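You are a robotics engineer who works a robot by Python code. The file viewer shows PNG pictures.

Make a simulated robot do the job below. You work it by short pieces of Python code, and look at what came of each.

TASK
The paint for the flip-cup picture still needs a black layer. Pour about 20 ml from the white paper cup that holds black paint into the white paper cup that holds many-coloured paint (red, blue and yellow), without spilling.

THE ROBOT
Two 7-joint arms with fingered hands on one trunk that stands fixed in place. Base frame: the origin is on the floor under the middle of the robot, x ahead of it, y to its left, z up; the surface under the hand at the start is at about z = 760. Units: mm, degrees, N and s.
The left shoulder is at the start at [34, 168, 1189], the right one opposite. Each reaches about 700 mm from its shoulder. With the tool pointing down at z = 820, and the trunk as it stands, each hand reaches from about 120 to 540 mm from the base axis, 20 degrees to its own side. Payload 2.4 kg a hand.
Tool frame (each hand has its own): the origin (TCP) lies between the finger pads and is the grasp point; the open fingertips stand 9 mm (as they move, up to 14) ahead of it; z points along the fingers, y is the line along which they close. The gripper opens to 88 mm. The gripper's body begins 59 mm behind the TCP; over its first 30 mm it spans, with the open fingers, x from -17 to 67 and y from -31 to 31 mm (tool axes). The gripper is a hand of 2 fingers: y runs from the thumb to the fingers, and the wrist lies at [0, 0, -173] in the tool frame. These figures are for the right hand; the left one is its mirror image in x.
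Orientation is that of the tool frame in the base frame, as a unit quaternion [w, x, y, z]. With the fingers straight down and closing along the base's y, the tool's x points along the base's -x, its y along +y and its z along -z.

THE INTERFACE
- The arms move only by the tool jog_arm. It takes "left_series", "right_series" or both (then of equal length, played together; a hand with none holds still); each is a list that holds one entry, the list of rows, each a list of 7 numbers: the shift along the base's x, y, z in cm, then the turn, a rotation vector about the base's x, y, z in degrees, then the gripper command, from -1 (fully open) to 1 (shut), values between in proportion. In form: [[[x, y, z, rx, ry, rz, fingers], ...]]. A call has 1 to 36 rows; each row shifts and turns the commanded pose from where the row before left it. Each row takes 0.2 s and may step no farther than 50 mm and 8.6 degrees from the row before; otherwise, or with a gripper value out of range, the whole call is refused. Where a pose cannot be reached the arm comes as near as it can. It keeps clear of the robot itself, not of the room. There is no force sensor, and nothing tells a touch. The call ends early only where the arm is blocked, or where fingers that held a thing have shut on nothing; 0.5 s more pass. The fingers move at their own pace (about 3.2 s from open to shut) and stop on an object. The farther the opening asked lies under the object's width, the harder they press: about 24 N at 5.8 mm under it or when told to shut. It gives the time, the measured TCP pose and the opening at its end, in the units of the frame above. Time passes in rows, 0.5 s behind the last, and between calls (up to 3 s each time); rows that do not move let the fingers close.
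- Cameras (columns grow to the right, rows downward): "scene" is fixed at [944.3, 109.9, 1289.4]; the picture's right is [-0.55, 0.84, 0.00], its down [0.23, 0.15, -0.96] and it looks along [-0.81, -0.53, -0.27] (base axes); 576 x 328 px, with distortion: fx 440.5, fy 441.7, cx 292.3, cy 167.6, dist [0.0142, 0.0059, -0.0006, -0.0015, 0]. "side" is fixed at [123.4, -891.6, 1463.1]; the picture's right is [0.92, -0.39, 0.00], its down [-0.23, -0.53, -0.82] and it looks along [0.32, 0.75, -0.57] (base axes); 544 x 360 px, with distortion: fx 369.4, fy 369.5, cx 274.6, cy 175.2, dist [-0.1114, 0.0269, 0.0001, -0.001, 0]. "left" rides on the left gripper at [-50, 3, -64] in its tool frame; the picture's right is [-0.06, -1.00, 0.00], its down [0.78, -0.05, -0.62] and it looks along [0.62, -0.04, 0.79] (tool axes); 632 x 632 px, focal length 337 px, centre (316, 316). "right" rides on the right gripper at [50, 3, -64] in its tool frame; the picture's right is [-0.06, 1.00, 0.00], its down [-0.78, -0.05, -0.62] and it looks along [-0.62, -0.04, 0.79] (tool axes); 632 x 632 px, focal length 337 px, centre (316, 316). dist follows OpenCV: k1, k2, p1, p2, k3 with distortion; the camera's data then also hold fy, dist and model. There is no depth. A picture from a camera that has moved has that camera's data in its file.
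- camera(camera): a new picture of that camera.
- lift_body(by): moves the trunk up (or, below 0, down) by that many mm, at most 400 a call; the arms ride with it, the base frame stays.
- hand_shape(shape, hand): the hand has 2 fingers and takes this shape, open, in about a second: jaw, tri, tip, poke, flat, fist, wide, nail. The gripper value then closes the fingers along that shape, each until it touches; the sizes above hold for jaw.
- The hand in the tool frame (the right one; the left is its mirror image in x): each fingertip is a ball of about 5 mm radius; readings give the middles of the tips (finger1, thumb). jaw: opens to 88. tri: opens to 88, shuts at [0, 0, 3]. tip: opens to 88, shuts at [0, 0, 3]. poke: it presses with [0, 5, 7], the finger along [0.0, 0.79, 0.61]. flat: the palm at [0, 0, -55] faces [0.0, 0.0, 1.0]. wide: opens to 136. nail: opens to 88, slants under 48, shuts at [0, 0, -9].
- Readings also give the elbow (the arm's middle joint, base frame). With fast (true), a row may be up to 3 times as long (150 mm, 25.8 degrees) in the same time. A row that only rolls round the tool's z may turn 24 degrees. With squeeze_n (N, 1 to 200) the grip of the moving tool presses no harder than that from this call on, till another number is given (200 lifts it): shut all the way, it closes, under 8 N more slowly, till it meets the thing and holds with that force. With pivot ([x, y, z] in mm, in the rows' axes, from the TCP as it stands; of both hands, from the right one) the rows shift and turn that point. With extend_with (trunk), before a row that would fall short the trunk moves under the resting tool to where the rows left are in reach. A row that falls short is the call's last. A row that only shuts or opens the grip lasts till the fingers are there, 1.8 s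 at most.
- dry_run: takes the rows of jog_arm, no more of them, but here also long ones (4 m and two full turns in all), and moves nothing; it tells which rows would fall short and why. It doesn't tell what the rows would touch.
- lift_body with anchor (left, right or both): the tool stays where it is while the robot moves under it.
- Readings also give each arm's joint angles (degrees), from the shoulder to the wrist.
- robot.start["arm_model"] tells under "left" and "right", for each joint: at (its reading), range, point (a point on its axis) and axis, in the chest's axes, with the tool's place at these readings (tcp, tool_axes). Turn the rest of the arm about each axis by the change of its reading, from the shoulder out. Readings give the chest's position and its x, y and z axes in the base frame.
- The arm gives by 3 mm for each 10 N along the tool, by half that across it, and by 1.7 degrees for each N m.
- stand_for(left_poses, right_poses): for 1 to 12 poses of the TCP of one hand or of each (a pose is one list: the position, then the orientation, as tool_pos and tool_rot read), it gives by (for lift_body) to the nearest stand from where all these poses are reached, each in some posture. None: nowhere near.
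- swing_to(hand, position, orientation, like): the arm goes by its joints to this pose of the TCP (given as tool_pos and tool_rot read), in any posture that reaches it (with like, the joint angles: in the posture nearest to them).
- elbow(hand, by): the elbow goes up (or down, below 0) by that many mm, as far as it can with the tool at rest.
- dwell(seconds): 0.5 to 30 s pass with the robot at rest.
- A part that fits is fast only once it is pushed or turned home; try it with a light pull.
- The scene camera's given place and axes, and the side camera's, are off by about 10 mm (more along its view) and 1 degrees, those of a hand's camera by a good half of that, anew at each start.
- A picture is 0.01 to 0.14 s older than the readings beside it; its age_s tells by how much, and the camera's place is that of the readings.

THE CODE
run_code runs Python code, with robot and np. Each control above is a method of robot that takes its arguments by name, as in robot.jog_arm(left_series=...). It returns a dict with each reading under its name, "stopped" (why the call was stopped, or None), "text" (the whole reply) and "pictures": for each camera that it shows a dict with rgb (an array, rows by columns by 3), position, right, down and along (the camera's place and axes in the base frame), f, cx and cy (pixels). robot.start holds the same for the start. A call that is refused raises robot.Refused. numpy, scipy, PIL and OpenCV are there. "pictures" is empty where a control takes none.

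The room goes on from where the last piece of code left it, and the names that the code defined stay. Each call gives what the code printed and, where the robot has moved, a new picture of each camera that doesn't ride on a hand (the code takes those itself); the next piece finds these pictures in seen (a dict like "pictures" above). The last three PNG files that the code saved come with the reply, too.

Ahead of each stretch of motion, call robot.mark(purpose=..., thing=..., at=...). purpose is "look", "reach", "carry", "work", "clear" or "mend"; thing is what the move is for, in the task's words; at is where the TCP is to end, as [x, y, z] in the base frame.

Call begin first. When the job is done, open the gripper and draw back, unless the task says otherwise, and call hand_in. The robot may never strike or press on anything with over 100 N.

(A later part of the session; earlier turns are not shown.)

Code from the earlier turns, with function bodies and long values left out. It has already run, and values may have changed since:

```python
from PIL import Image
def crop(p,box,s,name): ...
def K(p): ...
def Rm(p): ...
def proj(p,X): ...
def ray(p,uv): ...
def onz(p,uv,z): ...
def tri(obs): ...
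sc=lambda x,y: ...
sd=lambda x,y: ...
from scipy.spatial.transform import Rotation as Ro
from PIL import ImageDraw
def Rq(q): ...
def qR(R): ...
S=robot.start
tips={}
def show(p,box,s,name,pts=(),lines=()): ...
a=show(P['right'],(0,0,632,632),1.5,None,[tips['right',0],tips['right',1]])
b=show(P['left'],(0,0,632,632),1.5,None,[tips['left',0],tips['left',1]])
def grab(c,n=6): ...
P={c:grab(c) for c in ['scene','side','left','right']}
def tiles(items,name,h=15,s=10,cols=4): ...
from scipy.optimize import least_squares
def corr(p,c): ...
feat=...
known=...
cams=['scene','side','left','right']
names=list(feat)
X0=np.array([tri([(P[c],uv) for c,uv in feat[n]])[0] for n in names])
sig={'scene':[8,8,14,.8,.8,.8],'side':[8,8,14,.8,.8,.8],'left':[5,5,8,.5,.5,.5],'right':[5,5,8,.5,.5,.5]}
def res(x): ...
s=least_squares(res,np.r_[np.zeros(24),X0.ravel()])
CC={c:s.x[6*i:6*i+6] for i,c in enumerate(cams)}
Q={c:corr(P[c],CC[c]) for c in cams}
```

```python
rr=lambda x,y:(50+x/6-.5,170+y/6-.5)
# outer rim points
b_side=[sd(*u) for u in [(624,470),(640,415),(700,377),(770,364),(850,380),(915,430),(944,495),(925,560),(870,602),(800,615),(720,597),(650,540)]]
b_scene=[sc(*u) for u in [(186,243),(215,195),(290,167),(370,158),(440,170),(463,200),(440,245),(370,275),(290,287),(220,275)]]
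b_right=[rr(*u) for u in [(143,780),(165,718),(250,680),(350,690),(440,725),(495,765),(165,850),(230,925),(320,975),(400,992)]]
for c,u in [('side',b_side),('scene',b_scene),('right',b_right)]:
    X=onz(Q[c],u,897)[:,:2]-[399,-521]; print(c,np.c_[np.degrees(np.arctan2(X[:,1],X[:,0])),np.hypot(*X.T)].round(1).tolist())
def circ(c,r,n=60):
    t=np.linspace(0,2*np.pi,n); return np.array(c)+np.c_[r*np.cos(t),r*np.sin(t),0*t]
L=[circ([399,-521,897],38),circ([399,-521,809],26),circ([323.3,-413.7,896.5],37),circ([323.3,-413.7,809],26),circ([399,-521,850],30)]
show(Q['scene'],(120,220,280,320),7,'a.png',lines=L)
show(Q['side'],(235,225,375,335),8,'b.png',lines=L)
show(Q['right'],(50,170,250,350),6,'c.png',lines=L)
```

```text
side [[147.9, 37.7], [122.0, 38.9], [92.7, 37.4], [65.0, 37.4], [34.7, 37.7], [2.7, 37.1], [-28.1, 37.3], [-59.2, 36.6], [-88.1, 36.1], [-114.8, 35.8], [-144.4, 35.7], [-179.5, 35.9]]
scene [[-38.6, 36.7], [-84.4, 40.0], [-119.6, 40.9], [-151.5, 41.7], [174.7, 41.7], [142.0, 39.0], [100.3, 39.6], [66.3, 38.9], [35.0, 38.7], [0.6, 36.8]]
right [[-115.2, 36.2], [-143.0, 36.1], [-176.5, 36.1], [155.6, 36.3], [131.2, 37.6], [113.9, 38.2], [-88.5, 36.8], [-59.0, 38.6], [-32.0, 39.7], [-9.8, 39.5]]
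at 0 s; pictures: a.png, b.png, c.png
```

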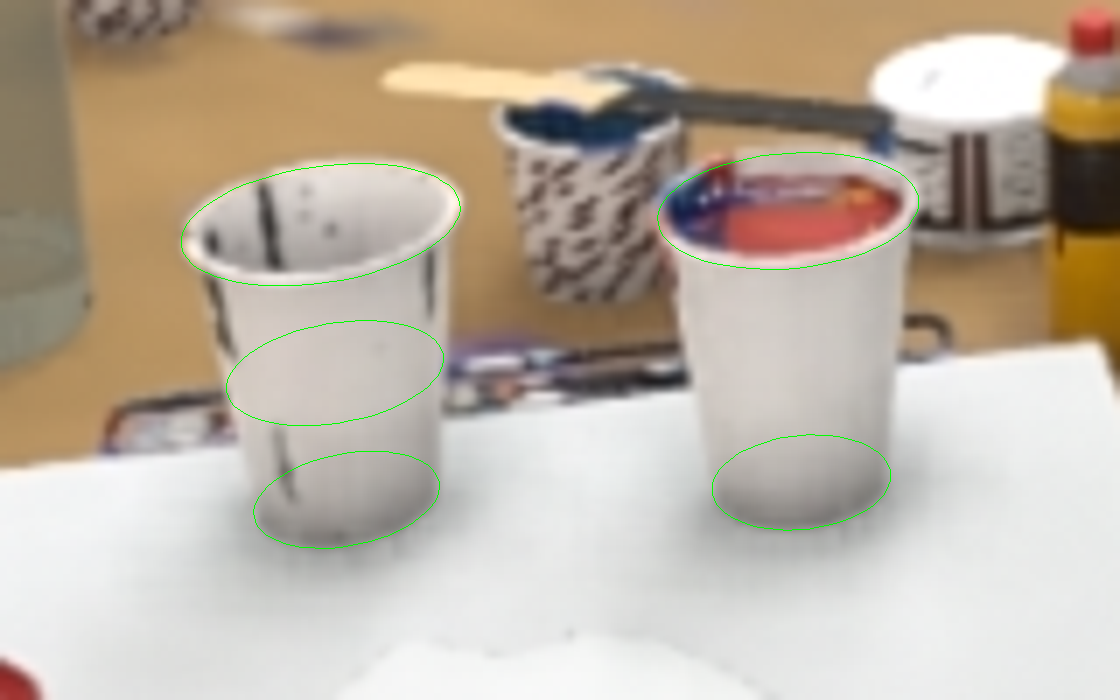

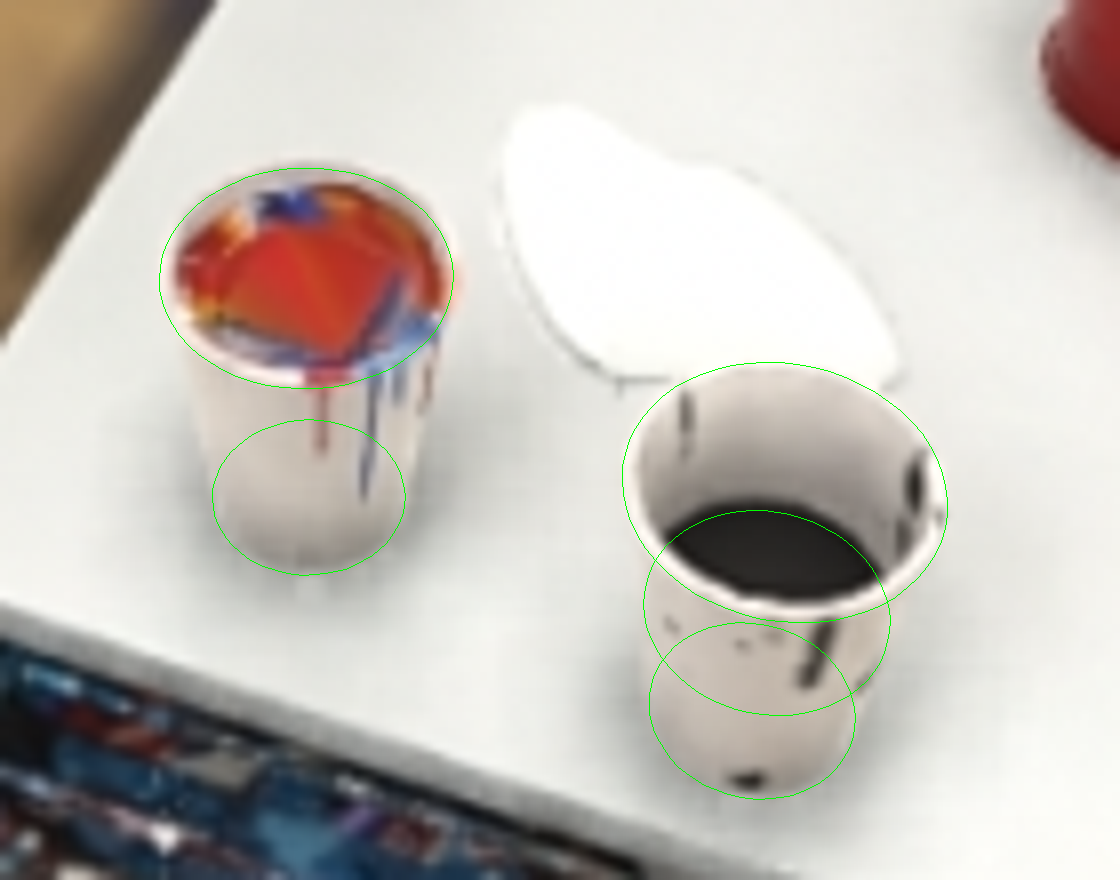

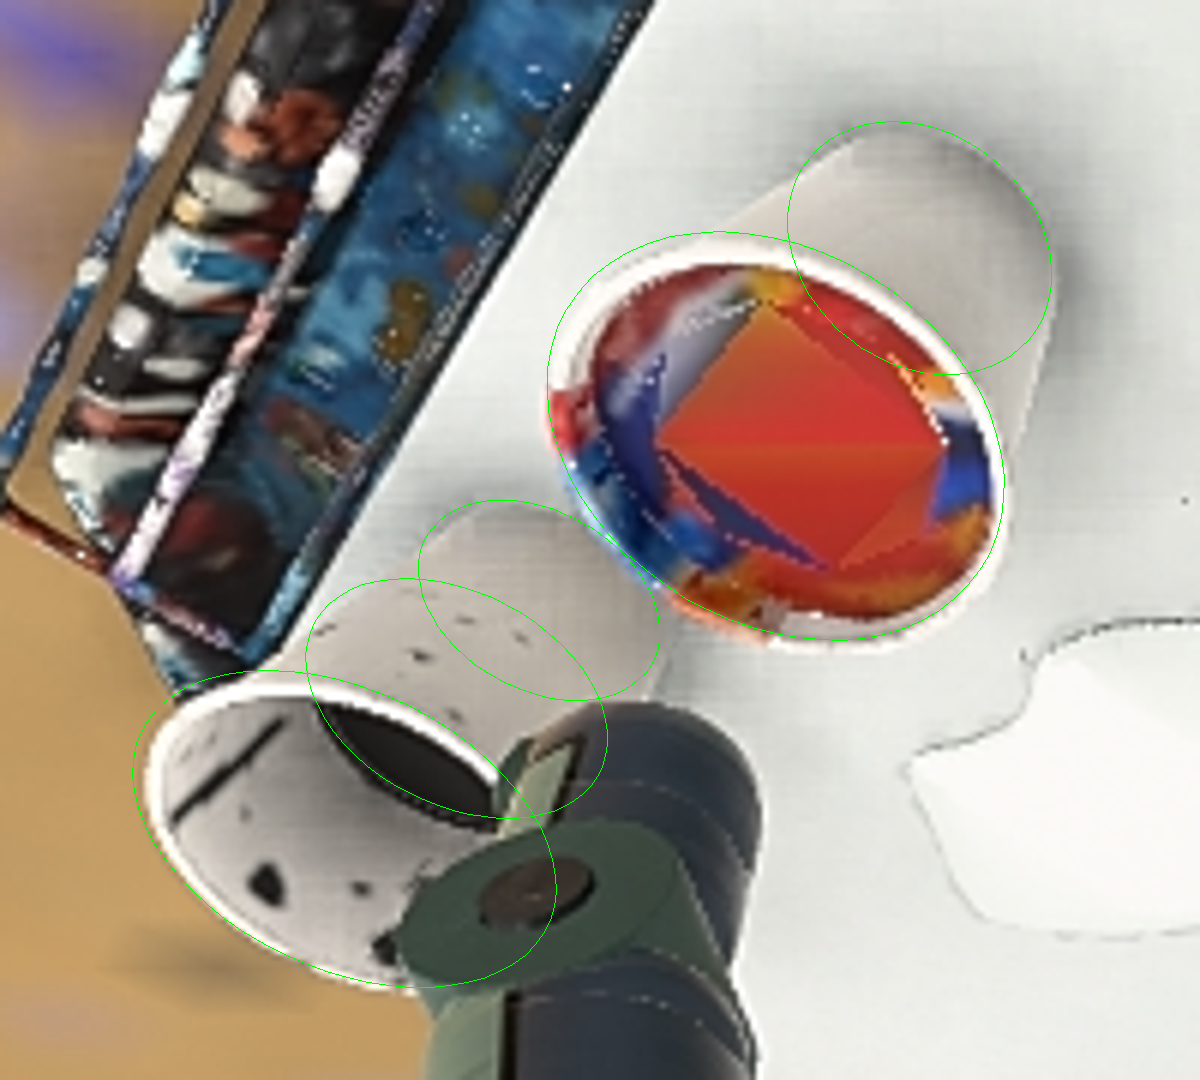

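```python
s4=lambda x,y:(x/4-.5,160+y/4-.5)
for n,b,t in [('clear bottle',(466,425),(432,120)),('pattern cup',(825,395),(818,300)),('tub',(1040,362),(1038,285)),('yellow',(1108,440),(1105,250)),('white cup',(162,380),(143,255))]:
    B=onz(Q['scene'],s4(*b),759)[0]; d=ray(Q['scene'],s4(*t))[0]; o=Q['scene']['position']
    k=np.linalg.norm((B-o)[:2])/np.linalg.norm(d[:2]); print(n,B.round(),(o+k*d).round())
print('stick',onz(Q['scene'],[s4(700,285),s4(990,312)],822).round())
AM=S['arm_model']['right']
def fk(q,rd=S,full=False):
    R=np.eye(3);t=np.zeros(3);pts=[]
    for i in range(7):
        a=np.array(AM['axis'][i]);a/=np.linalg.norm(a);p=np.array(AM['point'][i])
        pts.append(R@p+t)
        Ri=Ro.from_rotvec(a*np.radians(q[i]-AM['at'][i])).as_matrix()
        t=R@(p-Ri@p)+t;R=R@Ri
    Cx=np.array(rd['chest axes']).T;c=np.array(rd['chest position'])
    pos=Cx@(R@np.array(AM['tcp'])+t)+c; rot=Cx@R@np.array(AM['tool_axes']).T
    if full: return pos,rot,np.array(pts)@Cx.T+c
    return pos,rot
print(fk(S['right_joint angles'],full=True))
lo,hi=np.array(AM['range']).T
def ik(pos,rot,q0,rd=S,w=0.02):
    def f(q):
        p,r=fk(q,rd); return np.r_[p-pos,3*np.degrees(Ro.from_matrix(r@rot.T).as_rotvec()),w*(q-q0)]
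    s=least_squares(f,np.clip(q0,lo+.01,hi-.01),bounds=(lo,hi)); return s.x,np.linalg.norm(s.fun[:6])
def gR(az,pit):
    a,p=np.radians([az,pit]); f=np.array([np.cos(a),np.sin(a),0]);u=np.array([0,0,1.])
    z=f*np.cos(p)-u*np.sin(p);x=f*np.sin(p)+u*np.cos(p); return np.c_[x,np.cross(z,x),z]
rng=np.random.default_rng(0)
for az in [0,15,30]:
    sols=[]
    for k in range(10):
        q,e=ik(np.array([399.5,-520,865]),gR(az,25),np.r_[40,50,-20,90,rng.uniform(-160,160),rng.uniform(-100,100),rng.uniform(-170,170)])
        if e<1: print(az,q.round(),fk(q,full=True)[2][3].round())
```

```text
clear bottle [ 330. -789.  759.] [ 328. -787.  959.]
pattern cup [ 184. -624.  759.] [ 185. -624.  826.]
tub [  74. -533.  759.] [  74. -532.  815.]
yellow [ 138. -434.  759.] [ 138. -434.  884.]
white cup [  393. -1013.   759.] [  392. -1013.   847.]
stick [[ 201. -712.  822.]
 [ 137. -524.  822.]]
(array([ 231.82038342, -269.28651308, 1130.23148649]), array([[-1.00006474e+00, -5.00465536e-04,  2.95978420e-03],
       [-4.91025585e-04,  1.00000671e+00, -2.12278407e-03],
       [-2.96433991e-03, -2.14183445e-03, -1.00006870e+00]]), array([[  34.21585   , -104.39573   , 1189.15458   ],
       [  34.23456163, -168.4959    , 1189.14544102],
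       [  41.96039733, -249.09126998, 1184.46753763],
       [  83.12250657, -435.90950632, 1188.40405638],
       [ 142.94424067, -394.89181656, 1231.66911641],
       [ 231.2812933 , -268.92494564, 1303.35651164],
       [ 231.51651765, -269.0492311 , 1248.34954919]]))
0 [  -1.   54.    4.   59.  -49.   27. -172.] [  49. -389. 1031.]
0 [ -0.  62. -11.  59. -21.  22. 172.] [  53. -404. 1055.]
0 [ 25.  74. -64.  59.  45.  26. 131.] [  81. -422. 1104.]
0 [  0.  63. -14.  59. 164. -22. -11.] [  54. -407. 1059.]
0 [  3.  43.  22.  59. 101. -38.  18.] [  58. -361.  999.]
0 [  11.   71.  -41.   59. -155.  -23.  -38.] [  69. -419. 1089.]
0 [  35.   75.  -79.   59. -126.  -28.  -53.] [  89. -423. 1112.]
0 [   7.   70.  -33.   59. -164.  -22.  -32.] [  65. -417. 1082.]
0 [  8.  70. -34.  59.  17.  22. 147.] [  65. -417. 1083.]
0 [ 40.  75. -85.  59.  57.  29. 125.] [  92. -423. 1115.]
15 [ 17.  51.   8.  35. 120. -57.  -6.] [ 101. -380. 1032.]
15 [ 22.  62. -35.  35. -14.  49. 162.] [ 101. -400. 1063.]
15 [ 22.  42.  36.  35.  87. -67.  -3.] [ 117. -361. 1016.]
15 [ 17.  53.  -1.  35. 130. -54.  -8.] [  98. -385. 1038.]
15 [ 17.  54.  -2.  35. -49.  54. 172.] [  99. -386. 1039.]
15 [  43.   67.  -88.   35. -151.  -50.  -32.] [ 118. -407. 1088.]
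at 0 s; pictures: none, as the robot has not moved
```

```python
BC=np.array([399.7,-520.3,898.]); RC=np.array([324.2,-413.2,897.])
def seg(p,a,b):
    t=np.clip((p-a)@(b-a)/((b-a)@(b-a)),0,1); return np.linalg.norm(a+t*(b-a)-p)
for az,pit,paz in [(5,25,5),(5,25,15),(8,25,20),(0,25,0)]:
    Rg=gR(az,pit); G=BC-[0,0,33]
    q,e=ik(G,Rg,np.array([4,58,-5,52,140,-32,-5.]))
    print('--',az,pit,paz,'grasp',q.round(),e.round(1))
    pre=G-Rg[:,2]*85+[0,0,15]; qp,e=ik(pre,Rg,q); print('pre',pre.round(),qp.round())
    a=np.radians(paz); f=np.array([np.cos(a),np.sin(a),0]); l=np.array([-f[1],f[0],0])
    for th in [0,30,50,65]:
        T=Ro.from_rotvec(-f*np.radians(th)).as_matrix()
        lip=RC-10*l+[0,0,40]
        pos=lip-T@(37*l+[0,0,33])
        q,e=ik(pos,T@gR(paz,pit),q); pts=fk(q,full=True)[2]
        print(th,pos.round(),q.round(),e.round(1),'elbow',pts[3].round(),'wrist',pts[5].round(),'to bottle',seg(np.array([138,-434,885]),pts[3],pts[5]).round())
Rg=gR(5,25);G=BC-[0,0,33];pre=G-Rg[:,2]*85+[0,0,15]
qp,e=ik(pre,Rg,np.array([0,62,-5,70,140,-42,-5.]))
q0=np.array(S['right_joint angles'])
for t in np.linspace(0,1,11):
    p,r,pts=fk(q0+(qp-q0)*t,full=True); print(p.round(),r[:,2].round(2),pts[5].round(),pts[3].round())
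print(qp)
print(robot.stand_for(right_poses=[list(G)+qR(Rg),list(pre)+qR(Rg)])['text'])
print(robot.dry_run(right_series=[[[0,-5,-5,0,0,0,-1]]])['text'])
```

```text
-- 5 25 5 grasp [  3.  57.  -4.  53. 142. -33.  -2.] 0.0
pre [ 323. -527.  916.] [-36.  59.  30.  76. 140. -32.   7.]
0 [ 328. -460.  904.] [-44.  58.  27.  94. 140. -15.   9.] 0.0 elbow [ -46. -404. 1080.] wrist [ 172. -474.  977.] to bottle 106.0
30 [ 329. -472.  927.] [-52.  60.  30. 102. 130.   5.  -4.] 0.0 elbow [ -52. -411. 1101.] wrist [ 170. -449.  990.] to bottle 111.0
50 [ 329. -472.  944.] [-57.  62.  30. 107. 125.  19. -17.] 0.0 elbow [ -51. -415. 1112.] wrist [ 168. -430.  991.] to bottle 110.0
65 [ 329. -469.  957.] [-58.  63.  28. 109. 121.  29. -27.] 0.0 elbow [ -50. -416. 1114.] wrist [ 167. -416.  988.] to bottle 108.0
-- 5 25 15 grasp [  3.  57.  -4.  53. 142. -33.  -2.] 0.0
pre [ 323. -527.  916.] [-36.  59.  30.  76. 140. -32.   7.]
0 [ 336. -459.  904.] [-35.  58.  24.  85. 139. -31.   4.] 0.0 elbow [ -29. -404. 1070.] wrist [ 185. -499.  977.] to bottle 118.0
30 [ 339. -470.  927.] [-40.  54.  30.  95. 125. -16. -10.] 0.0 elbow [ -48. -396. 1066.] wrist [ 178. -475.  990.] to bottle 119.0
50 [ 339. -470.  944.] [-40.  50.  32. 100. 115.  -8. -21.] 0.0 elbow [ -59. -386. 1055.] wrist [ 173. -457.  991.] to bottle 114.0
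65 [ 339. -467.  957.] [-37.  44.  33. 103. 108.  -6. -32.] 0.0 elbow [ -65. -368. 1034.] wrist [ 170. -443.  988.] to bottle 107.0
-- 8 25 20 grasp [  6.  57.  -5.  49. 142. -39.  -4.] 0.0
pre [ 323. -531.  916.] [-32.  59.  29.  72. 140. -38.   4.]
0 [ 340. -457.  904.] [-31.  59.  22.  80. 140. -38.   1.] 0.0 elbow [ -17. -406. 1067.] wrist [ 193. -511.  977.] to bottle 124.0
30 [ 344. -468.  927.] [-35.  54.  30.  91. 126. -24. -15.] 0.0 elbow [ -39. -394. 1057.] wrist [ 184. -487.  990.] to bottle 122.0
50 [ 344. -469.  944.] [-34.  48.  33.  96. 118. -18. -28.] 0.0 elbow [ -51. -378. 1039.] wrist [ 178. -470.  991.] to bottle 115.0
65 [ 343. -465.  957.] [-31.  41.  35. 100. 113. -17. -42.] 0.0 elbow [ -56. -358. 1016.] wrist [ 173. -457.  988.] to bottle 107.0
-- 0 25 0 grasp [ -1.  58.  -3.  59. 143. -24.   1.] 0.0
pre [ 323. -520.  916.] [-41.  59.  31.  83. 140. -22.  10.]
0 [ 324. -460.  904.] [-48.  59.  27.  98. 144.  -7.   8.] 0.0 elbow [ -51. -406. 1088.] wrist [ 167. -460.  977.] to bottle 100.0
30 [ 324. -472.  927.] [-57.  63.  30. 106. 136.  14.  -7.] 0.0 elbow [ -51. -415. 1114.] wrist [ 167. -435.  990.] to bottle 109.0
50 [ 324. -472.  944.] [-61.  65.  30. 110. 132.  28. -20.] 0.0 elbow [ -46. -420. 1123.] wrist [ 167. -416.  991.] to bottle 112.0
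65 [ 324. -469.  957.] [-61.  67.  27. 112. 128.  38. -30.] 0.0 elbow [ -41. -422. 1126.] wrist [ 167. -402.  988.] to bottle 111.0
[ 232. -269. 1130.] [ 0. -0. -1.] [ 231. -269. 1303.] [  83. -436. 1188.]
[ 253. -248. 1122.] [-0.02  0.23 -0.97] [ 258. -287. 1290.] [  90. -434. 1175.]
[ 276. -231. 1115.] [-0.03  0.44 -0.9 ] [ 281. -308. 1270.] [  93. -432. 1159.]
[ 302. -223. 1109.] [ 0.01  0.63 -0.78] [ 300. -332. 1243.] [  92. -430. 1142.]
[ 330. -226. 1100.] [ 0.1   0.77 -0.64] [ 312. -359. 1211.] [  86. -427. 1125.]
[ 357. -243. 1087.] [ 0.24  0.83 -0.5 ] [ 316. -388. 1173.] [  76. -425. 1109.]
[ 381. -275. 1065.] [ 0.41  0.83 -0.38] [ 310. -418. 1132.] [  62. -422. 1094.]
[ 395. -322. 1034.] [ 0.59  0.74 -0.32] [ 292. -450. 1090.] [  43. -418. 1082.]
[ 393. -382.  996.] [ 0.76  0.58 -0.31] [ 262. -482. 1050.] [  22. -415. 1075.]
[ 371. -452.  955.] [ 0.87  0.35 -0.35] [ 220. -512. 1015.] [  -2. -411. 1071.]
[ 323. -527.  916.] [ 0.9   0.08 -0.42] [ 167. -541.  989.] [ -28. -407. 1074.]
[-35.64111578  58.62118434  29.93055938  76.428133   139.49851583
 -31.87551089   6.91230179]
by: -200.0
every row is in reach
right fingertips at the last pose, as now bent (base frame): [[233.0, -270.0, 1075.0], [234.0, -368.0, 1076.0]]
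at 0 s; pictures: scene, side
```

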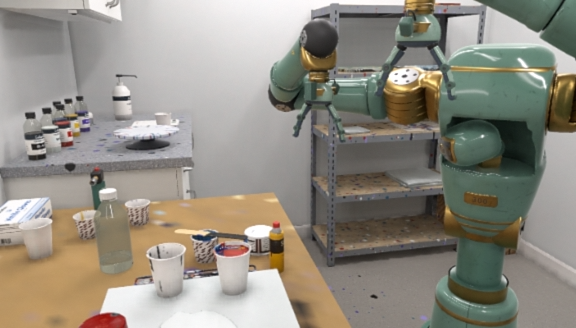

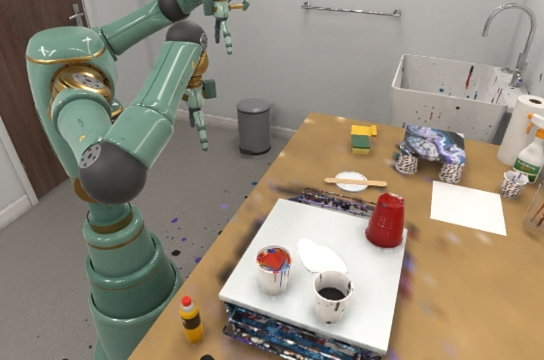

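```python
def rows_from(poses,p0,R0,g):
    out=[]
    for i,(p,R) in enumerate(poses):
        gi=g[i] if hasattr(g,'__len__') else g
        out.append([*map(float,(p-p0)/10),*map(float,np.degrees(Ro.from_matrix(R@R0.T).as_rotvec())),float(gi)]); p0,R0=p,R
    return out
p0=np.array(S['right_tool_pos']);R0=Rq(S['right_tool_rot'])
for az,pit in [(5,25),(0,25),(-5,25),(5,30),(10,30),(0,35)]:
    Rg=gR(az,pit);G=BC-[0,0,33];pre=G-Rg[:,2]*85+[0,0,15]
    print(az,pit,robot.stand_for(right_poses=[list(G)+qR(Rg)])['text'],robot.stand_for(right_poses=[list(pre)+qR(Rg)])['text'])
    qp,e=ik(pre,Rg,np.array([0,62,-5,70,140,-42,-5.]))
    poses=[(p0+(pre-p0)*t,fk(q0+(qp-q0)*t)[1]) for t in np.linspace(0,1,28)[1:]]+[(pre+(G-pre)*t,Rg) for t in [.25,.5,.75,1]]
    r=robot.dry_run(right_series=[rows_from(poses,p0,R0,-1)]); print(r['text'])
print(r.keys())
```

```text
5 25 by: -200.0 by: -100.0
right hand would fall short: row 29, 30, 31 (row 29: joint 1, 3 at its end (1 is at the shoulder); short by 8.0 mm and 0.0 degrees; another posture of the arm reaches the last pose; with extend_with the robot looks for a place from which the rows are in reach)
right fingertips at the last pose, as now bent (base frame): [[405.0, -570.0, 866.0], [395.0, -473.0, 866.0]]
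0 25 by: -200.0 by: -100.0
right hand would fall short: row 30, 31 (row 30: joint 1, 3 at its end (1 is at the shoulder); short by 21.0 mm and 0.0 degrees; another posture of the arm reaches the last pose; with extend_with the robot looks for a place from which the rows are in reach)
right fingertips at the last pose, as now bent (base frame): [[401.0, -569.0, 866.0], [400.0, -471.0, 866.0]]
-5 25 by: -100.0 by: 0.0
right hand would fall short: row 30, 31 (row 30: joint 1, 3 at its end (1 is at the shoulder); short by 17.0 mm and 0.0 degrees; another posture of the arm reaches the last pose; with extend_with the robot looks for a place from which the rows are in reach)
right fingertips at the last pose, as now bent (base frame): [[396.0, -571.0, 866.0], [404.0, -473.0, 866.0]]
5 30 by: -200.0 by: -100.0
right hand would fall short: row 29, 30, 31 (row 29: joint 1, 3 at its end (1 is at the shoulder); short by 10.0 mm and 0.0 degrees; another posture of the arm reaches the last pose; with extend_with the robot looks for a place from which the rows are in reach)
right fingertips at the last pose, as now bent (base frame): [[406.0, -568.0, 864.0], [397.0, -470.0, 865.0]]
10 30 by: -300.0 by: -100.0
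right hand would fall short: row 29, 30, 31 (row 29: joint 1, 3 at its end (1 is at the shoulder); short by 20.0 mm and 0.0 degrees; another posture of the arm reaches the last pose; with extend_with the robot looks for a place from which the rows are in reach)
right fingertips at the last pose, as now bent (base frame): [[410.0, -569.0, 864.0], [392.0, -472.0, 865.0]]
0 35 by: -200.0 by: 0.0
right hand would fall short: row 29, 30, 31 (row 29: joint 1, 3 at its end (1 is at the shoulder); short by 6.0 mm and 0.0 degrees; another posture of the arm reaches the last pose; with extend_with the robot looks for a place from which the rows are in reach)
right fingertips at the last pose, as now bent (base frame): [[401.0, -569.0, 863.0], [400.0, -471.0, 864.0]]
dict_keys(['stopped', 'text', 'right hand would fall short', 'right fingertips at the last pose, as now bent (base frame)', 'pictures'])
at 0 s; pictures: scene, side
```

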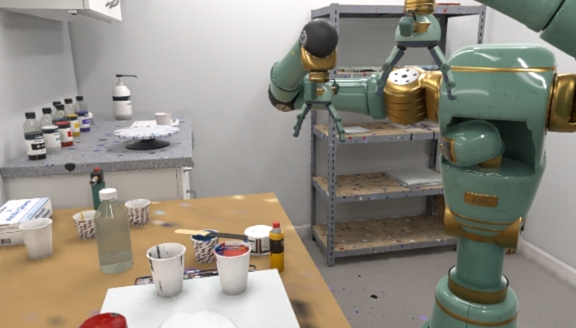

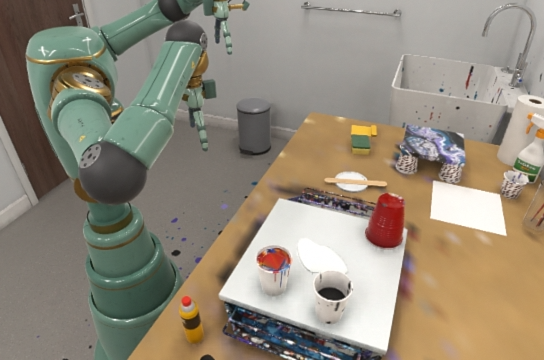

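```python
def pourpose(paz,pit,th,back=10,up=40,d=33):
    a=np.radians(paz); f=np.array([np.cos(a),np.sin(a),0]); l=np.array([-f[1],f[0],0])
    T=Ro.from_rotvec(-f*np.radians(th)).as_matrix()
    return RC-back*l+[0,0,up]-T@(37*l+[0,0,d]),T@gR(paz,pit)
for az,pit,paz in [(5,25,20),(5,28,25),(0,25,20),(8,25,25)]:
  for like in [[-20,52,30,76,130,-35,5.],[-10,45,35,76,115,-40,10.]]:
    Rg=gR(az,pit);G=BC-[0,0,33];pre=G-Rg[:,2]*85+[0,0,45]
    qp,e=ik(pre,Rg,np.array(like))
    poses=[fk(q0+(qp-q0)*t) for t in np.linspace(0,1,16)[1:]]+[(pre+(G-pre)*t,Rg) for t in [.5,1]]+[(G+[0,0,40],Rg)]+[pourpose(paz,pit,th) for th in [30,50,65,30]]+[(G+[0,0,40],Rg),(G,Rg),(pre,Rg)]
    r=robot.dry_run(right_series=[rows_from(poses,p0,R0,-1)]); print(az,pit,paz,pre.round(),qp.round(),fk(qp,full=True)[2][3].round(),r['text'])
```

```text
5 25 20 [ 323. -527.  946.] [-38.  57.  39.  82. 127. -34.  19.] [ -37. -405. 1075.] right hand would fall short: row 17, 18, 19, 23, 24, 25 (row 17: joint 1, 3 at its end (1 is at the shoulder); short by 58.0 mm and 0.0 degrees; another posture of the arm reaches the last pose; with extend_with the robot looks for a place from which the rows are in reach)
right fingertips at the last pose, as now bent (base frame): [[329.0, -575.0, 946.0], [319.0, -478.0, 946.0]]
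5 25 20 [ 323. -527.  946.] [-28.  50.  42.  82. 111. -43.  27.] [ -31. -387. 1042.] right hand would fall short: row 17, 18, 19, 23, 24, 25 (row 17: joint 1, 3 at its end (1 is at the shoulder); short by 58.0 mm and 0.0 degrees; another posture of the arm reaches the last pose; with extend_with the robot looks for a place from which the rows are in reach)
right fingertips at the last pose, as now bent (base frame): [[329.0, -576.0, 946.0], [320.0, -478.0, 946.0]]
5 28 25 [ 325. -527.  950.] [-41.  60.  40.  83. 125. -34.  24.] [ -35. -411. 1087.] right hand would fall short: row 16, 17, 18, 19, 20, 21, 23, 24, 25 (row 16: joint 3, 5 at its end (1 is at the shoulder); short by 37.0 mm and 0.0 degrees; another posture of the arm reaches the last pose; with extend_with the robot looks for a place from which the rows are in reach)
right fingertips at the last pose, as now bent (base frame): [[331.0, -575.0, 949.0], [321.0, -478.0, 950.0]]
5 28 25 [ 325. -527.  950.] [-30.  52.  42.  83. 108. -43.  32.] [ -30. -394. 1051.] right hand would fall short: row 17, 18, 19, 23, 24, 25 (row 17: joint 1, 3 at its end (1 is at the shoulder); short by 59.0 mm and 0.0 degrees; another posture of the arm reaches the last pose; with extend_with the robot looks for a place from which the rows are in reach)
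right fingertips at the last pose, as now bent (base frame): [[331.0, -575.0, 949.0], [321.0, -478.0, 950.0]]
0 25 20 [ 323. -520.  946.] [-45.  58.  39.  88. 126. -24.  25.] [ -48. -406. 1086.] right hand would fall short: row 17, 18, 19, 23, 24, 25 (row 17: joint 1, 3 at its end (1 is at the shoulder); short by 50.0 mm and 0.0 degrees; another posture of the arm reaches the last pose; with extend_with the robot looks for a place from which the rows are in reach)
right fingertips at the last pose, as now bent (base frame): [[324.0, -569.0, 946.0], [323.0, -471.0, 946.0]]
0 25 20 [ 323. -520.  946.] [-32.  49.  42.  88. 104. -35.  36.] [ -44. -384. 1042.] right hand would fall short: row 17, 18, 19, 23, 24, 25 (row 17: joint 1, 3 at its end (1 is at the shoulder); short by 50.0 mm and 0.0 degrees; another posture of the arm reaches the last pose; with extend_with the robot looks for a place from which the rows are in reach)
right fingertips at the last pose, as now bent (base frame): [[324.0, -569.0, 946.0], [323.0, -471.0, 946.0]]
8 25 25 [ 323. -531.  946.] [-34.  58.  38.  77. 129. -40.  15.] [ -28. -406. 1072.] right hand would fall short: row 16, 17, 18, 19, 23, 24, 25 (row 16: joint 1, 3 at its end (1 is at the shoulder); short by 8.0 mm and 0.0 degrees; another posture of the arm reaches the last pose; with extend_with the robot looks for a place from which the rows are in reach)
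right fingertips at the last pose, as now bent (base frame): [[332.0, -579.0, 946.0], [317.0, -482.0, 946.0]]
8 25 25 [ 323. -531.  946.] [-25.  51.  41.  77. 113. -48.  22.] [ -22. -390. 1042.] right hand would fall short: row 16, 17, 18, 19, 23, 24, 25 (row 16: joint 1, 3 at its end (1 is at the shoulder); short by 8.0 mm and 0.0 degrees; another posture of the arm reaches the last pose; with extend_with the robot looks for a place from which the rows are in reach)
right fingertips at the last pose, as now bent (base frame): [[332.0, -579.0, 945.0], [317.0, -482.0, 946.0]]
at 0 s; pictures: scene, side
```

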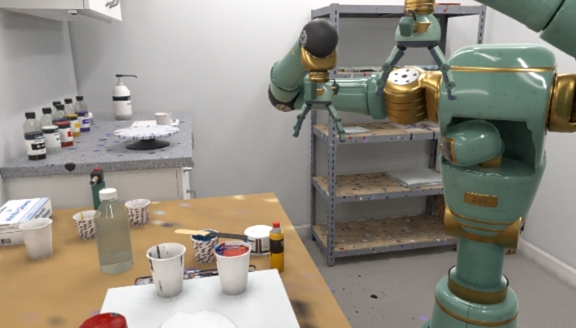

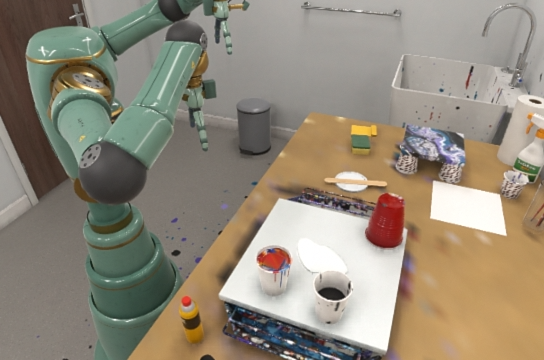

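```python
AZ,PIT=5,25
Rg=gR(AZ,PIT);G=BC-[0,0,33];pre=G-Rg[:,2]*80+[0,0,40]
qp,e=ik(pre,Rg,np.array([-25,55,28,78,130,-36,10.]));print(pre,qp.round())
m=1e9
for t in np.linspace(0,1,41):
    p,r=fk(q0+(qp-q0)*t)
    for y in (-55,55):
        X=p+r@[0,y,5]
        for c in (BC,RC):
            m=min(m,np.hypot(max(0,np.linalg.norm((X-c)[:2])-38),max(0,X[2]-c[2])))
print('clear',m)
if m>35:
    robot.mark(purpose='reach',thing='white paper cup that holds black paint',at=[float(v) for v in G])
    r=robot.swing_to(hand='right',position=[float(v) for v in pre],orientation=[float(v) for v in qR(Rg)],like=[float(v) for v in qp]);print(r['text'])
    rd1=r
    P1={c:grab(c) for c in ['scene','side','right']}
    L=[circ(BC,37.3),circ([*BC[:2],809],25.5),circ(RC,37.3),circ([*BC[:2],854],30)]
    show(corr(P1['right'],CC['right']),(0,0,632,632),2,'a.png',lines=L)
```

```text
[ 327.47127902 -526.61919427  938.80946094] [-36.  57.  36.  80. 128. -34.  18.]
clear 44.58837927196955
clock: 3.9
left_tool_pos: [353.1, -58.2, 1227.8]
left_tool_rot: [-0.001, -0.001, 1.0, 0.002]
left_grip_width: 87.8
left_shape: jaw
left_fingertips: [[-0.2, 48.5, 3.1], [-0.7, -50.1, 3.2]]
left_joint angles: [113.0, 3.4, -68.9, 76.3, -74.4, 115.3, -9.9]
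left_elbow: [285.3, 158.9, 1288.5]
right_tool_pos: [326.7, -528.1, 939.4]
right_tool_rot: [-0.025, 0.843, 0.037, 0.536]
right_grip_width: 87.9
right_shape: jaw
right_fingertips: [[-0.4, 48.8, 3.5], [0.0, -49.9, 3.2]]
right_joint angles: [-37.1, 57.0, 37.4, 81.3, 127.4, -33.9, 18.8]
right_elbow: [-35.8, -403.5, 1071.5]
trunk travel left (down, up): [-418.0, 432.0]
chest position: [17.4, -2.6, 1188.6]
chest axes: [[0.9983, 0.0001, -0.0587], [0.0, 1.0, 0.0021], [0.0587, -0.0021, 0.9983]]
at 4 s; pictures: scene, side, a.png
```

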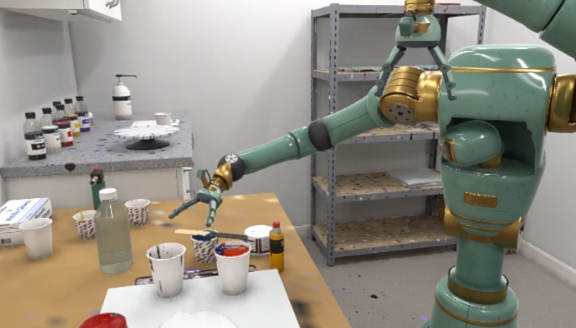

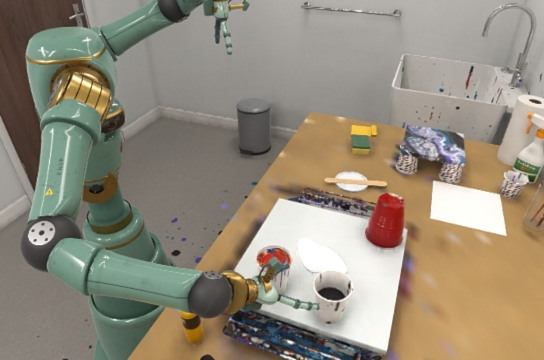

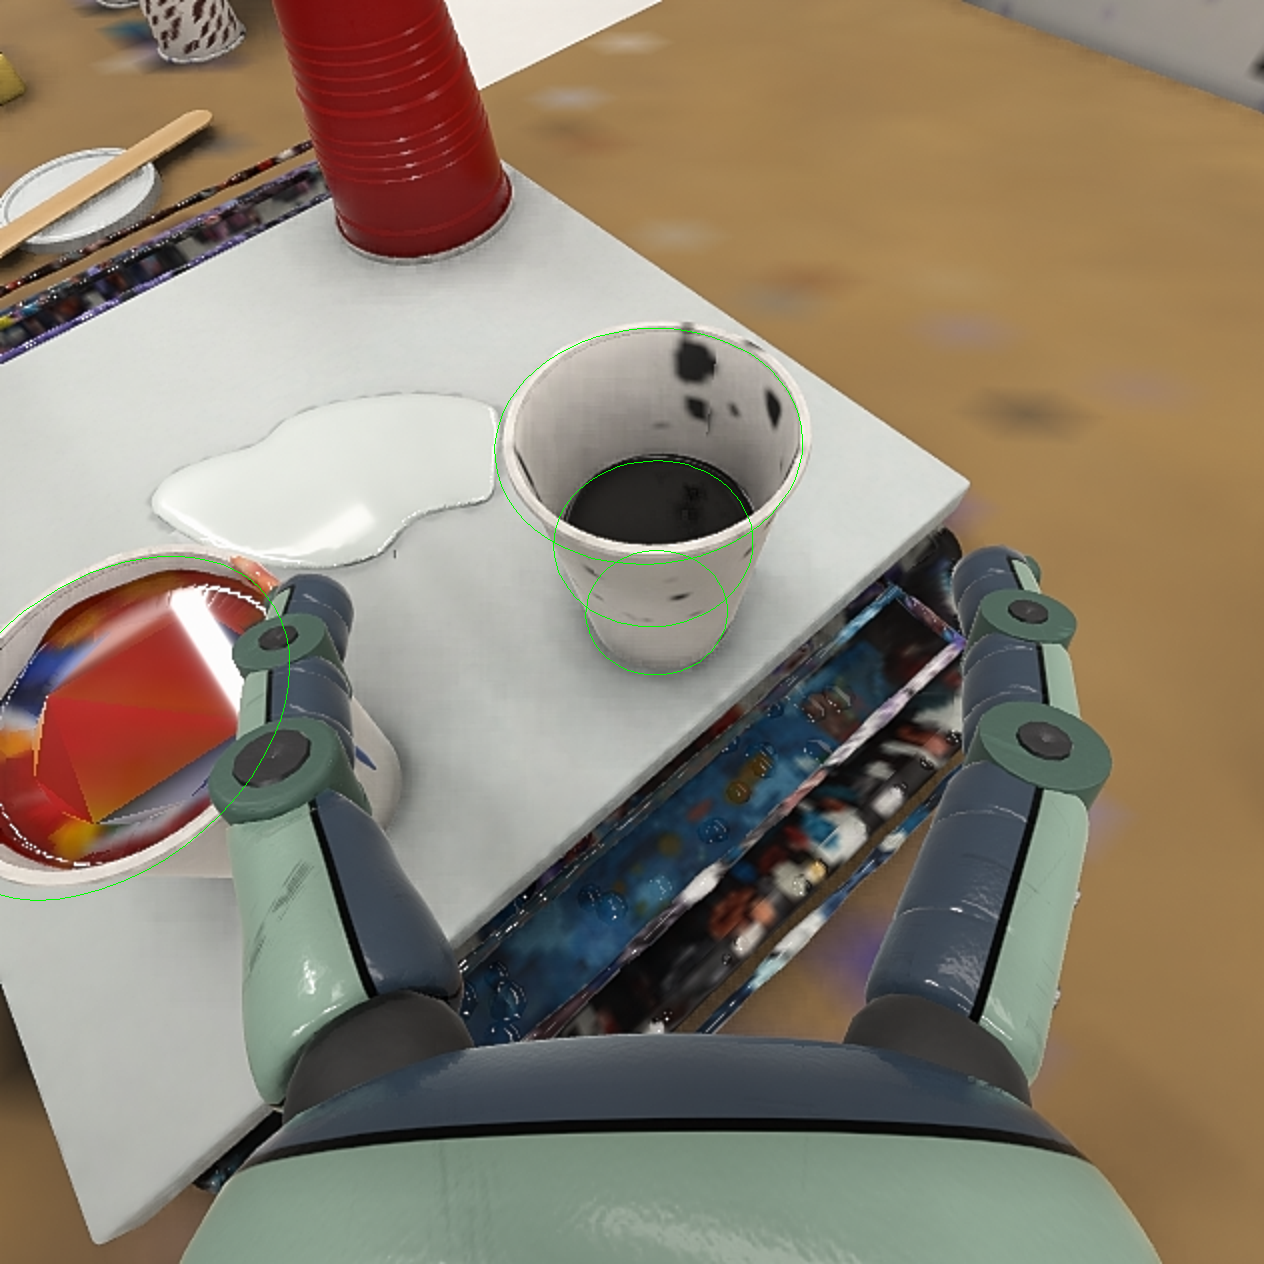

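```python
def tipsof(r,h='right'): return [np.array(r[h+'_tool_pos'])+Rq(r[h+'_tool_rot'])@np.array(t) for t in r[h+'_fingertips']]
t1=tipsof(rd1)
its=[(P1[c],proj(Q[c],t)[0]) for c in ['scene','side'] for t in t1]
print([u for _,u in its])
tiles(its+[(P1['right'],(48,621)),(P1['right'],(484,241))],'a.png',cols=3)
show(P1['right'],(230,145,430,345),6,'b.png')
show(P1['right'],(0,255,210,455),6,'c.png')
```

```text
[array([169.04033037, 216.10189609]), array([206.25610042, 223.69324021]), array([317.74181675, 307.4536957 ]), array([287.51500969, 267.08487274])]
at 4 s; pictures: a.png, b.png, c.png
```

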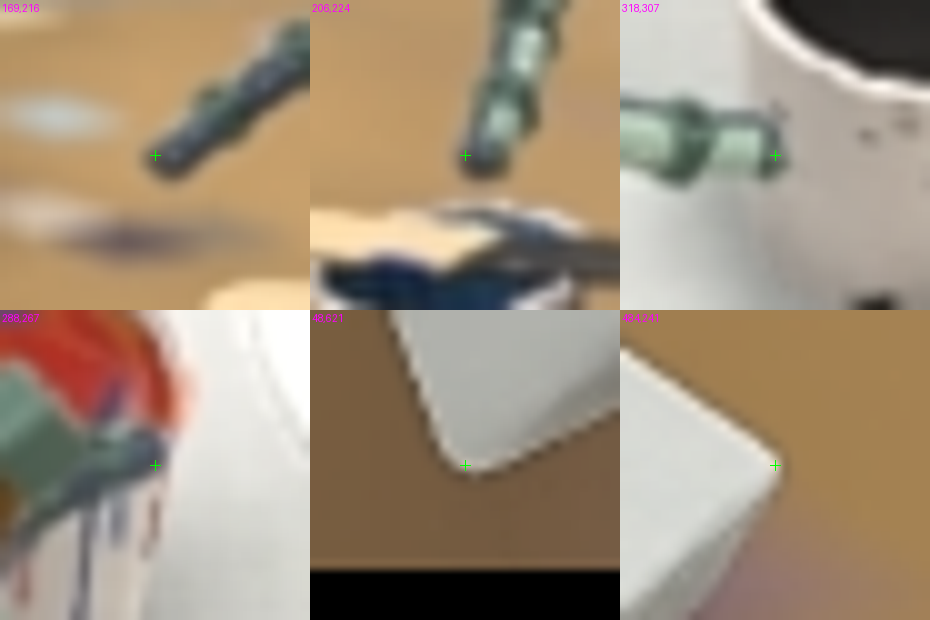

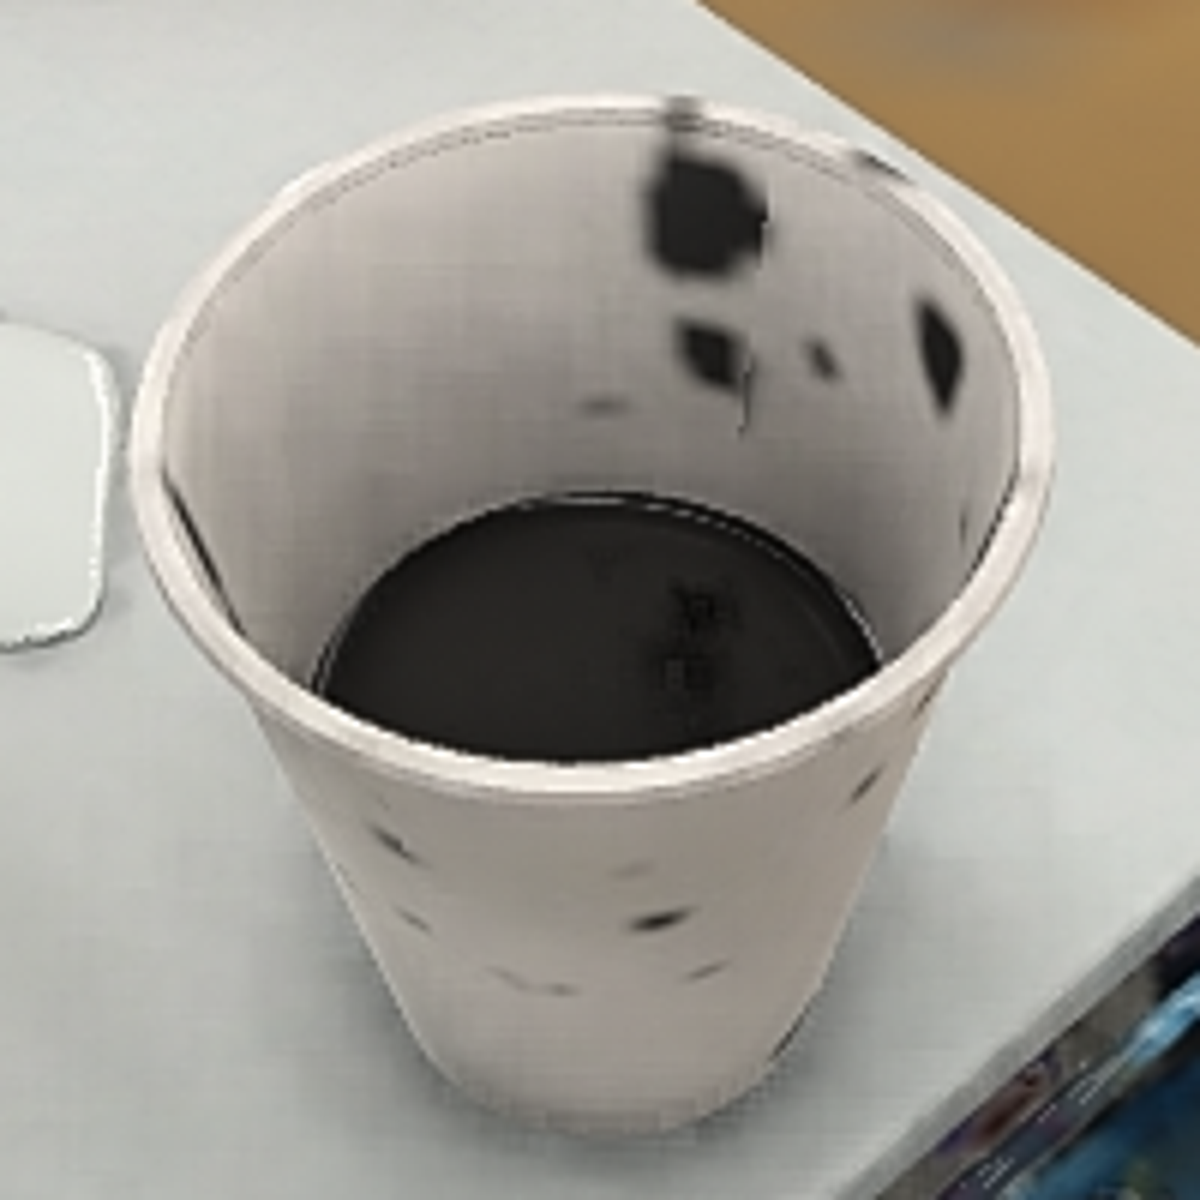

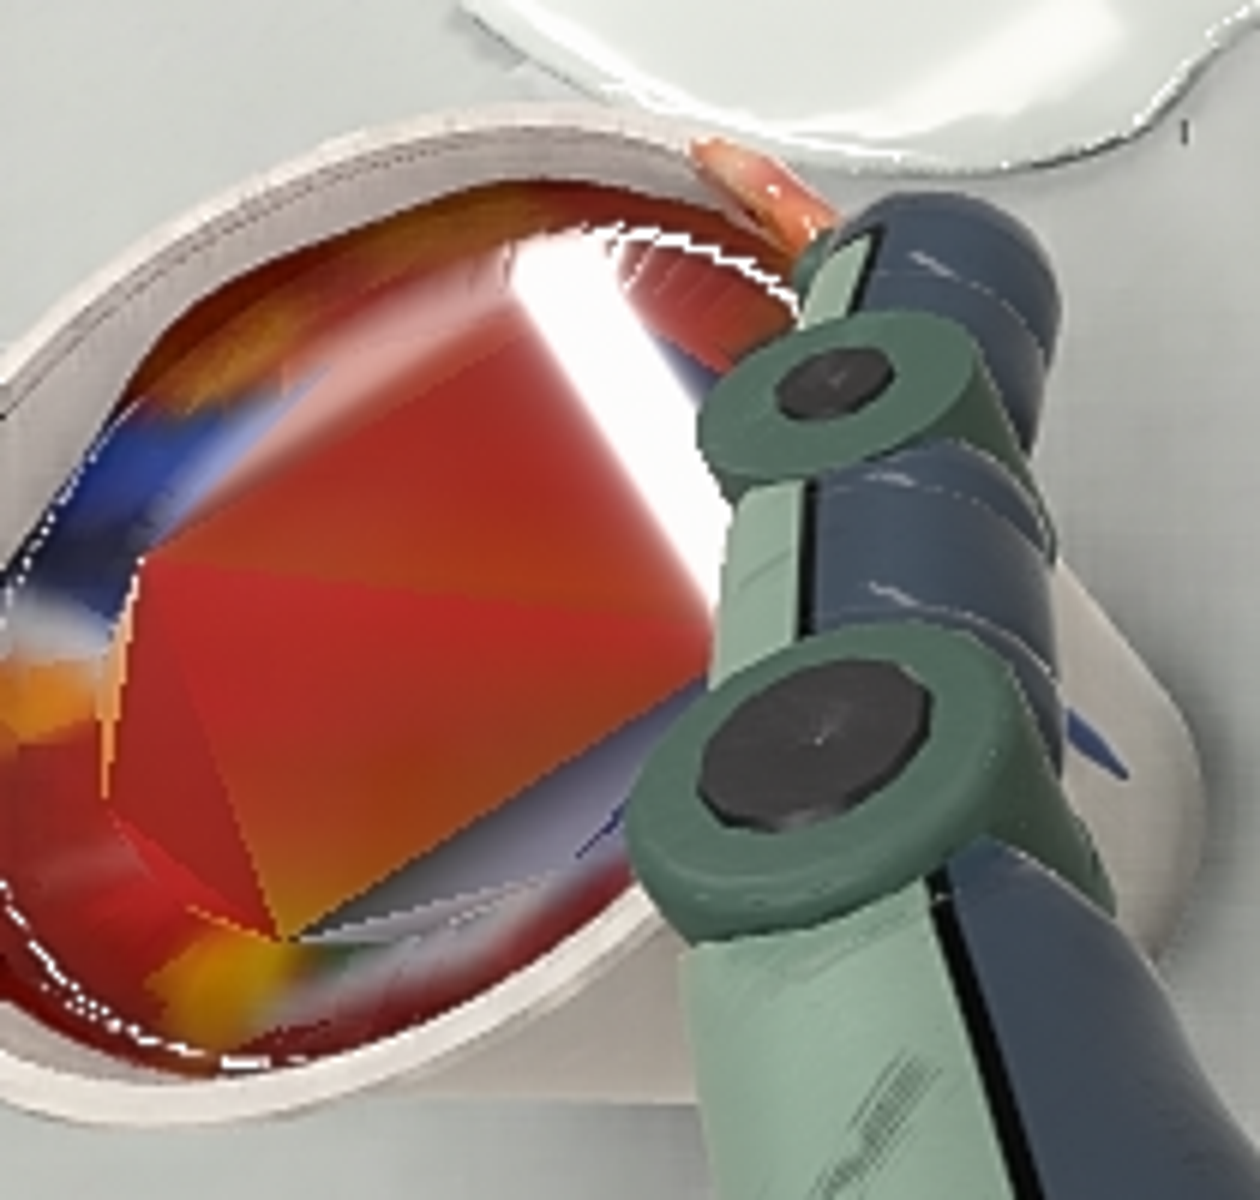

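```python
b1=lambda x,y:(230+x/6-.5,145+y/6-.5)
c1=lambda x,y:(x/6-.5,255+y/6-.5)
V={'scene':(P['scene'],'scene'),'side':(P['side'],'side'),'left':(P['left'],'left'),'right':(P['right'],'right'),'r1':(P1['right'],'right')}
feat2={k:list(v) for k,v in feat.items() if 'rim' not in k}
feat2['A'].append(('r1',(47,622.5))); feat2['C'].append(('r1',(485,240.6)))
feat2['v1']=[('right',rr(945,445)),('r1',c1(146,562))]
feat2['v2']=[('right',rr(762,298)),('r1',c1(281,943))]
feat2['dot']=[('right',rr(1185,500)),('r1',c1(1185,131))]
known2=known+[('scene',t1[0],(170.2,216.3),1),('scene',t1[1],(207.9,224.2),1),('side',t1[0],(317,306.7),1),('side',t1[1],(286.7,265.7),1)]
circs={'brim':[('side',b_side,1.),('scene',b_scene,1.),('right',b_right,.7),('r1',[b1(*u) for u in [(131,460),(165,330),(280,190),(430,118),(600,93),(800,128),(950,210),(1030,330),(1056,460),(1020,580),(900,712),(750,780),(580,802),(400,772),(250,690),(160,580)]],.6)],
'rrim':[('right',[rr(*u) for u in [(548,410),(590,530),(680,608),(765,642),(860,652),(960,610),(1011,500),(970,380),(870,285),(730,238),(610,275)]],.7),('r1',[c1(*u) for u in [(0,375),(170,235),(360,135),(540,100),(720,138),(820,195),(0,1103),(170,1130),(400,1085),(550,1005),(660,925)]],1.2)],
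'bbase':[('r1',[b1(*u) for u in [(440,1078),(510,1125),(600,1143),(690,1128),(760,1082)]],1.),('side',[sd(*u) for u in [(700,778),(760,792),(820,772)]],1),('scene',[sc(*u) for u in [(275,535),(330,545),(410,525)]],1)]}
def cdist(p,uv,c,r):
    L=proj(p,circ(c,r,181)); uv=np.array(uv); out=[]
    for u in uv:
        i=np.argmin(((L[:-1]+L[1:])/2-u).__pow__(2).sum(1)); d=L[i+1]-L[i]; d/=np.linalg.norm(d); w=u-L[i]; out.append(d[0]*w[1]-d[1]*w[0])
    return np.array(out)
n2=list(feat2)
X0=np.array([tri([(corr(V[c][0],CC[V[c][1]]),uv) for c,uv in feat2[n]])[0] for n in n2])
def res2(x):
    cc={c:x[6*i:6*i+6] for i,c in enumerate(cams)}
    C={k:corr(p,cc[c]) for k,(p,c) in V.items()}; Z=x[24:36].reshape(3,4); X=x[36:].reshape(-1,3); r=[]
    for c in cams: r+=list(cc[c]/sig[c])
    for n,Xi in zip(n2,X):
        for c,uv in feat2[n]: r+=list((proj(C[c],Xi)[0]-uv)/(0.7 if c!='r1' else 1.2))
    for c,Xk,uv,s in known2: r+=list((proj(C[c],Xk)[0]-uv)/s)
    r+=[(X[0,2]-X[1,2])/1.5,(X[0,2]-X[2,2])/1.5,(X[4,2]-X[5,2]),(X[4,2]-X[6,2]),(X[4,2]-760)/8,(X[-1,2]-X[0,2])/1.5]
    for z,n in zip(Z,circs):
        for c,uv,s in circs[n]: r+=list(cdist(C[c],uv,z[:3],z[3])/s)
    for c,uv in feat['colrim'][:2]: r+=list((proj(C[c],Z[1,:3])[0]-uv)/1.)
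    r+=list((Z[0,:2]-Z[2,:2])/.5)+[(Z[2,2]-X[0,2])/1]
    return np.array(r)
s2=least_squares(res2,np.r_[s.x[:24],BC,37.3,RC,37.3,BC[:2],809,25.5,X0.ravel()],diff_step=None)
CC={c:s2.x[6*i:6*i+6] for i,c in enumerate(cams)}
for c in cams: print(c,CC[c].round(2))
print(s2.x[24:36].reshape(3,4).round(1))
for n,Xi in zip(n2,s2.x[36:].reshape(-1,3)): print(n,Xi.round(1))
print(s2.fun.round(1))
Q={c:corr(P[c],CC[c]) for c in cams}
```

```text
scene [ 5.86 -6.65 -7.4  -0.4   1.05  0.93]
side [-7.86  0.84  5.64  0.08  0.71 -0.03]
left [ 0.62 -1.07  2.6   0.72 -0.01 -0.78]
right [ -0.95  -0.08 -13.39  -0.85  -0.52  -0.57]
[[ 401.4 -522.2  898.8   37. ]
 [ 327.4 -415.4  897.7   37.7]
 [ 401.2 -521.8  806.3   24.9]]
A [ 209.7 -386.2  805.3]
B [ 466.1 -137.1  806.3]
C [ 461.5 -639.1  806.4]
cap [ 140.7 -433.3  882.5]
p1 [ 850.8 -345.6  765.8]
p2 [ 997.7 -204.1  766. ]
p3 [1002.5 -495.6  766. ]
v1 [ 328.9 -390.2  890. ]
v2 [ 302.2 -413.2  890. ]
dot [ 418.9 -394.7  783. ]
[  0.7  -0.8  -0.5  -0.5   1.3   1.2  -1.    0.1   0.4   0.1   0.9  -0.
   0.1  -0.2   0.3   1.4  -0.   -1.6  -0.2  -0.   -1.7  -1.7  -1.   -1.1
   0.7   0.6  -0.4   0.7   2.1  -5.   -0.3  -0.3   3.   -2.9   0.7   1.2
   0.5  -0.1   0.3   1.9  -1.   -0.7   1.2  -0.1   0.5   0.   -0.1   0.1
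   0.2  -0.2  -0.2  -0.9  -0.6  -0.    0.5  -0.3   0.1  -0.6   0.2   0.3
   0.3  -0.2  -0.1  -0.7  -0.   -0.6   0.1   0.2   0.    0.2 -10.2  18.9
 -11.9  13.4  -0.8   0.2   0.9   0.2  -0.5   0.3   0.9   0.1  -0.3  -0.3
   0.   -0.1   0.3  -0.2   0.6  -0.3  -0.6   0.8   0.2   0.5   0.3   0.7
  -0.    0.2   0.2  -0.6  -0.4  -1.   -0.3   0.3  -0.2   1.1  -0.7  -0.7
  -0.2  -0.2   0.7 -14.9   0.4   0.6  -0.5  -0.5  -0.2  -0.2   0.3   0.3
   0.3   0.3   0.3   0.1   0.4   0.2  -0.1   0.    0.5   0.7   1.6   1.4
   1.4   0.9   0.8   0.1  -0.3  -0.5   0.3   0.5   1.6   2.9   3.3   2.8
   0.3  -0.2   1.3   0.3  -0.8  -1.9  -0.7  -2.1  -0.2   0.7   1.5   0.5
  -0.5  -1.1  -1.1  -0.3  -0.3   1.2   0.6  -0.1   0.1  -0.3   0.2  -0.1
   0.2   1.1  -0.4  -0.3  -0.9   0.    0.3  -0.6   0.5   0.5  -0.4  -0.3
  -0.7  -0.2   1.1   0.4  -0.2  -0.1  -0.3  -0.7  -0.6  -0.1  -0.3  -0.9
  -0.7  -0.7  -0.4   0.2  -0.4   0.4  -0.9   0.9]
at 4 s; pictures: none, as the robot has not moved
```

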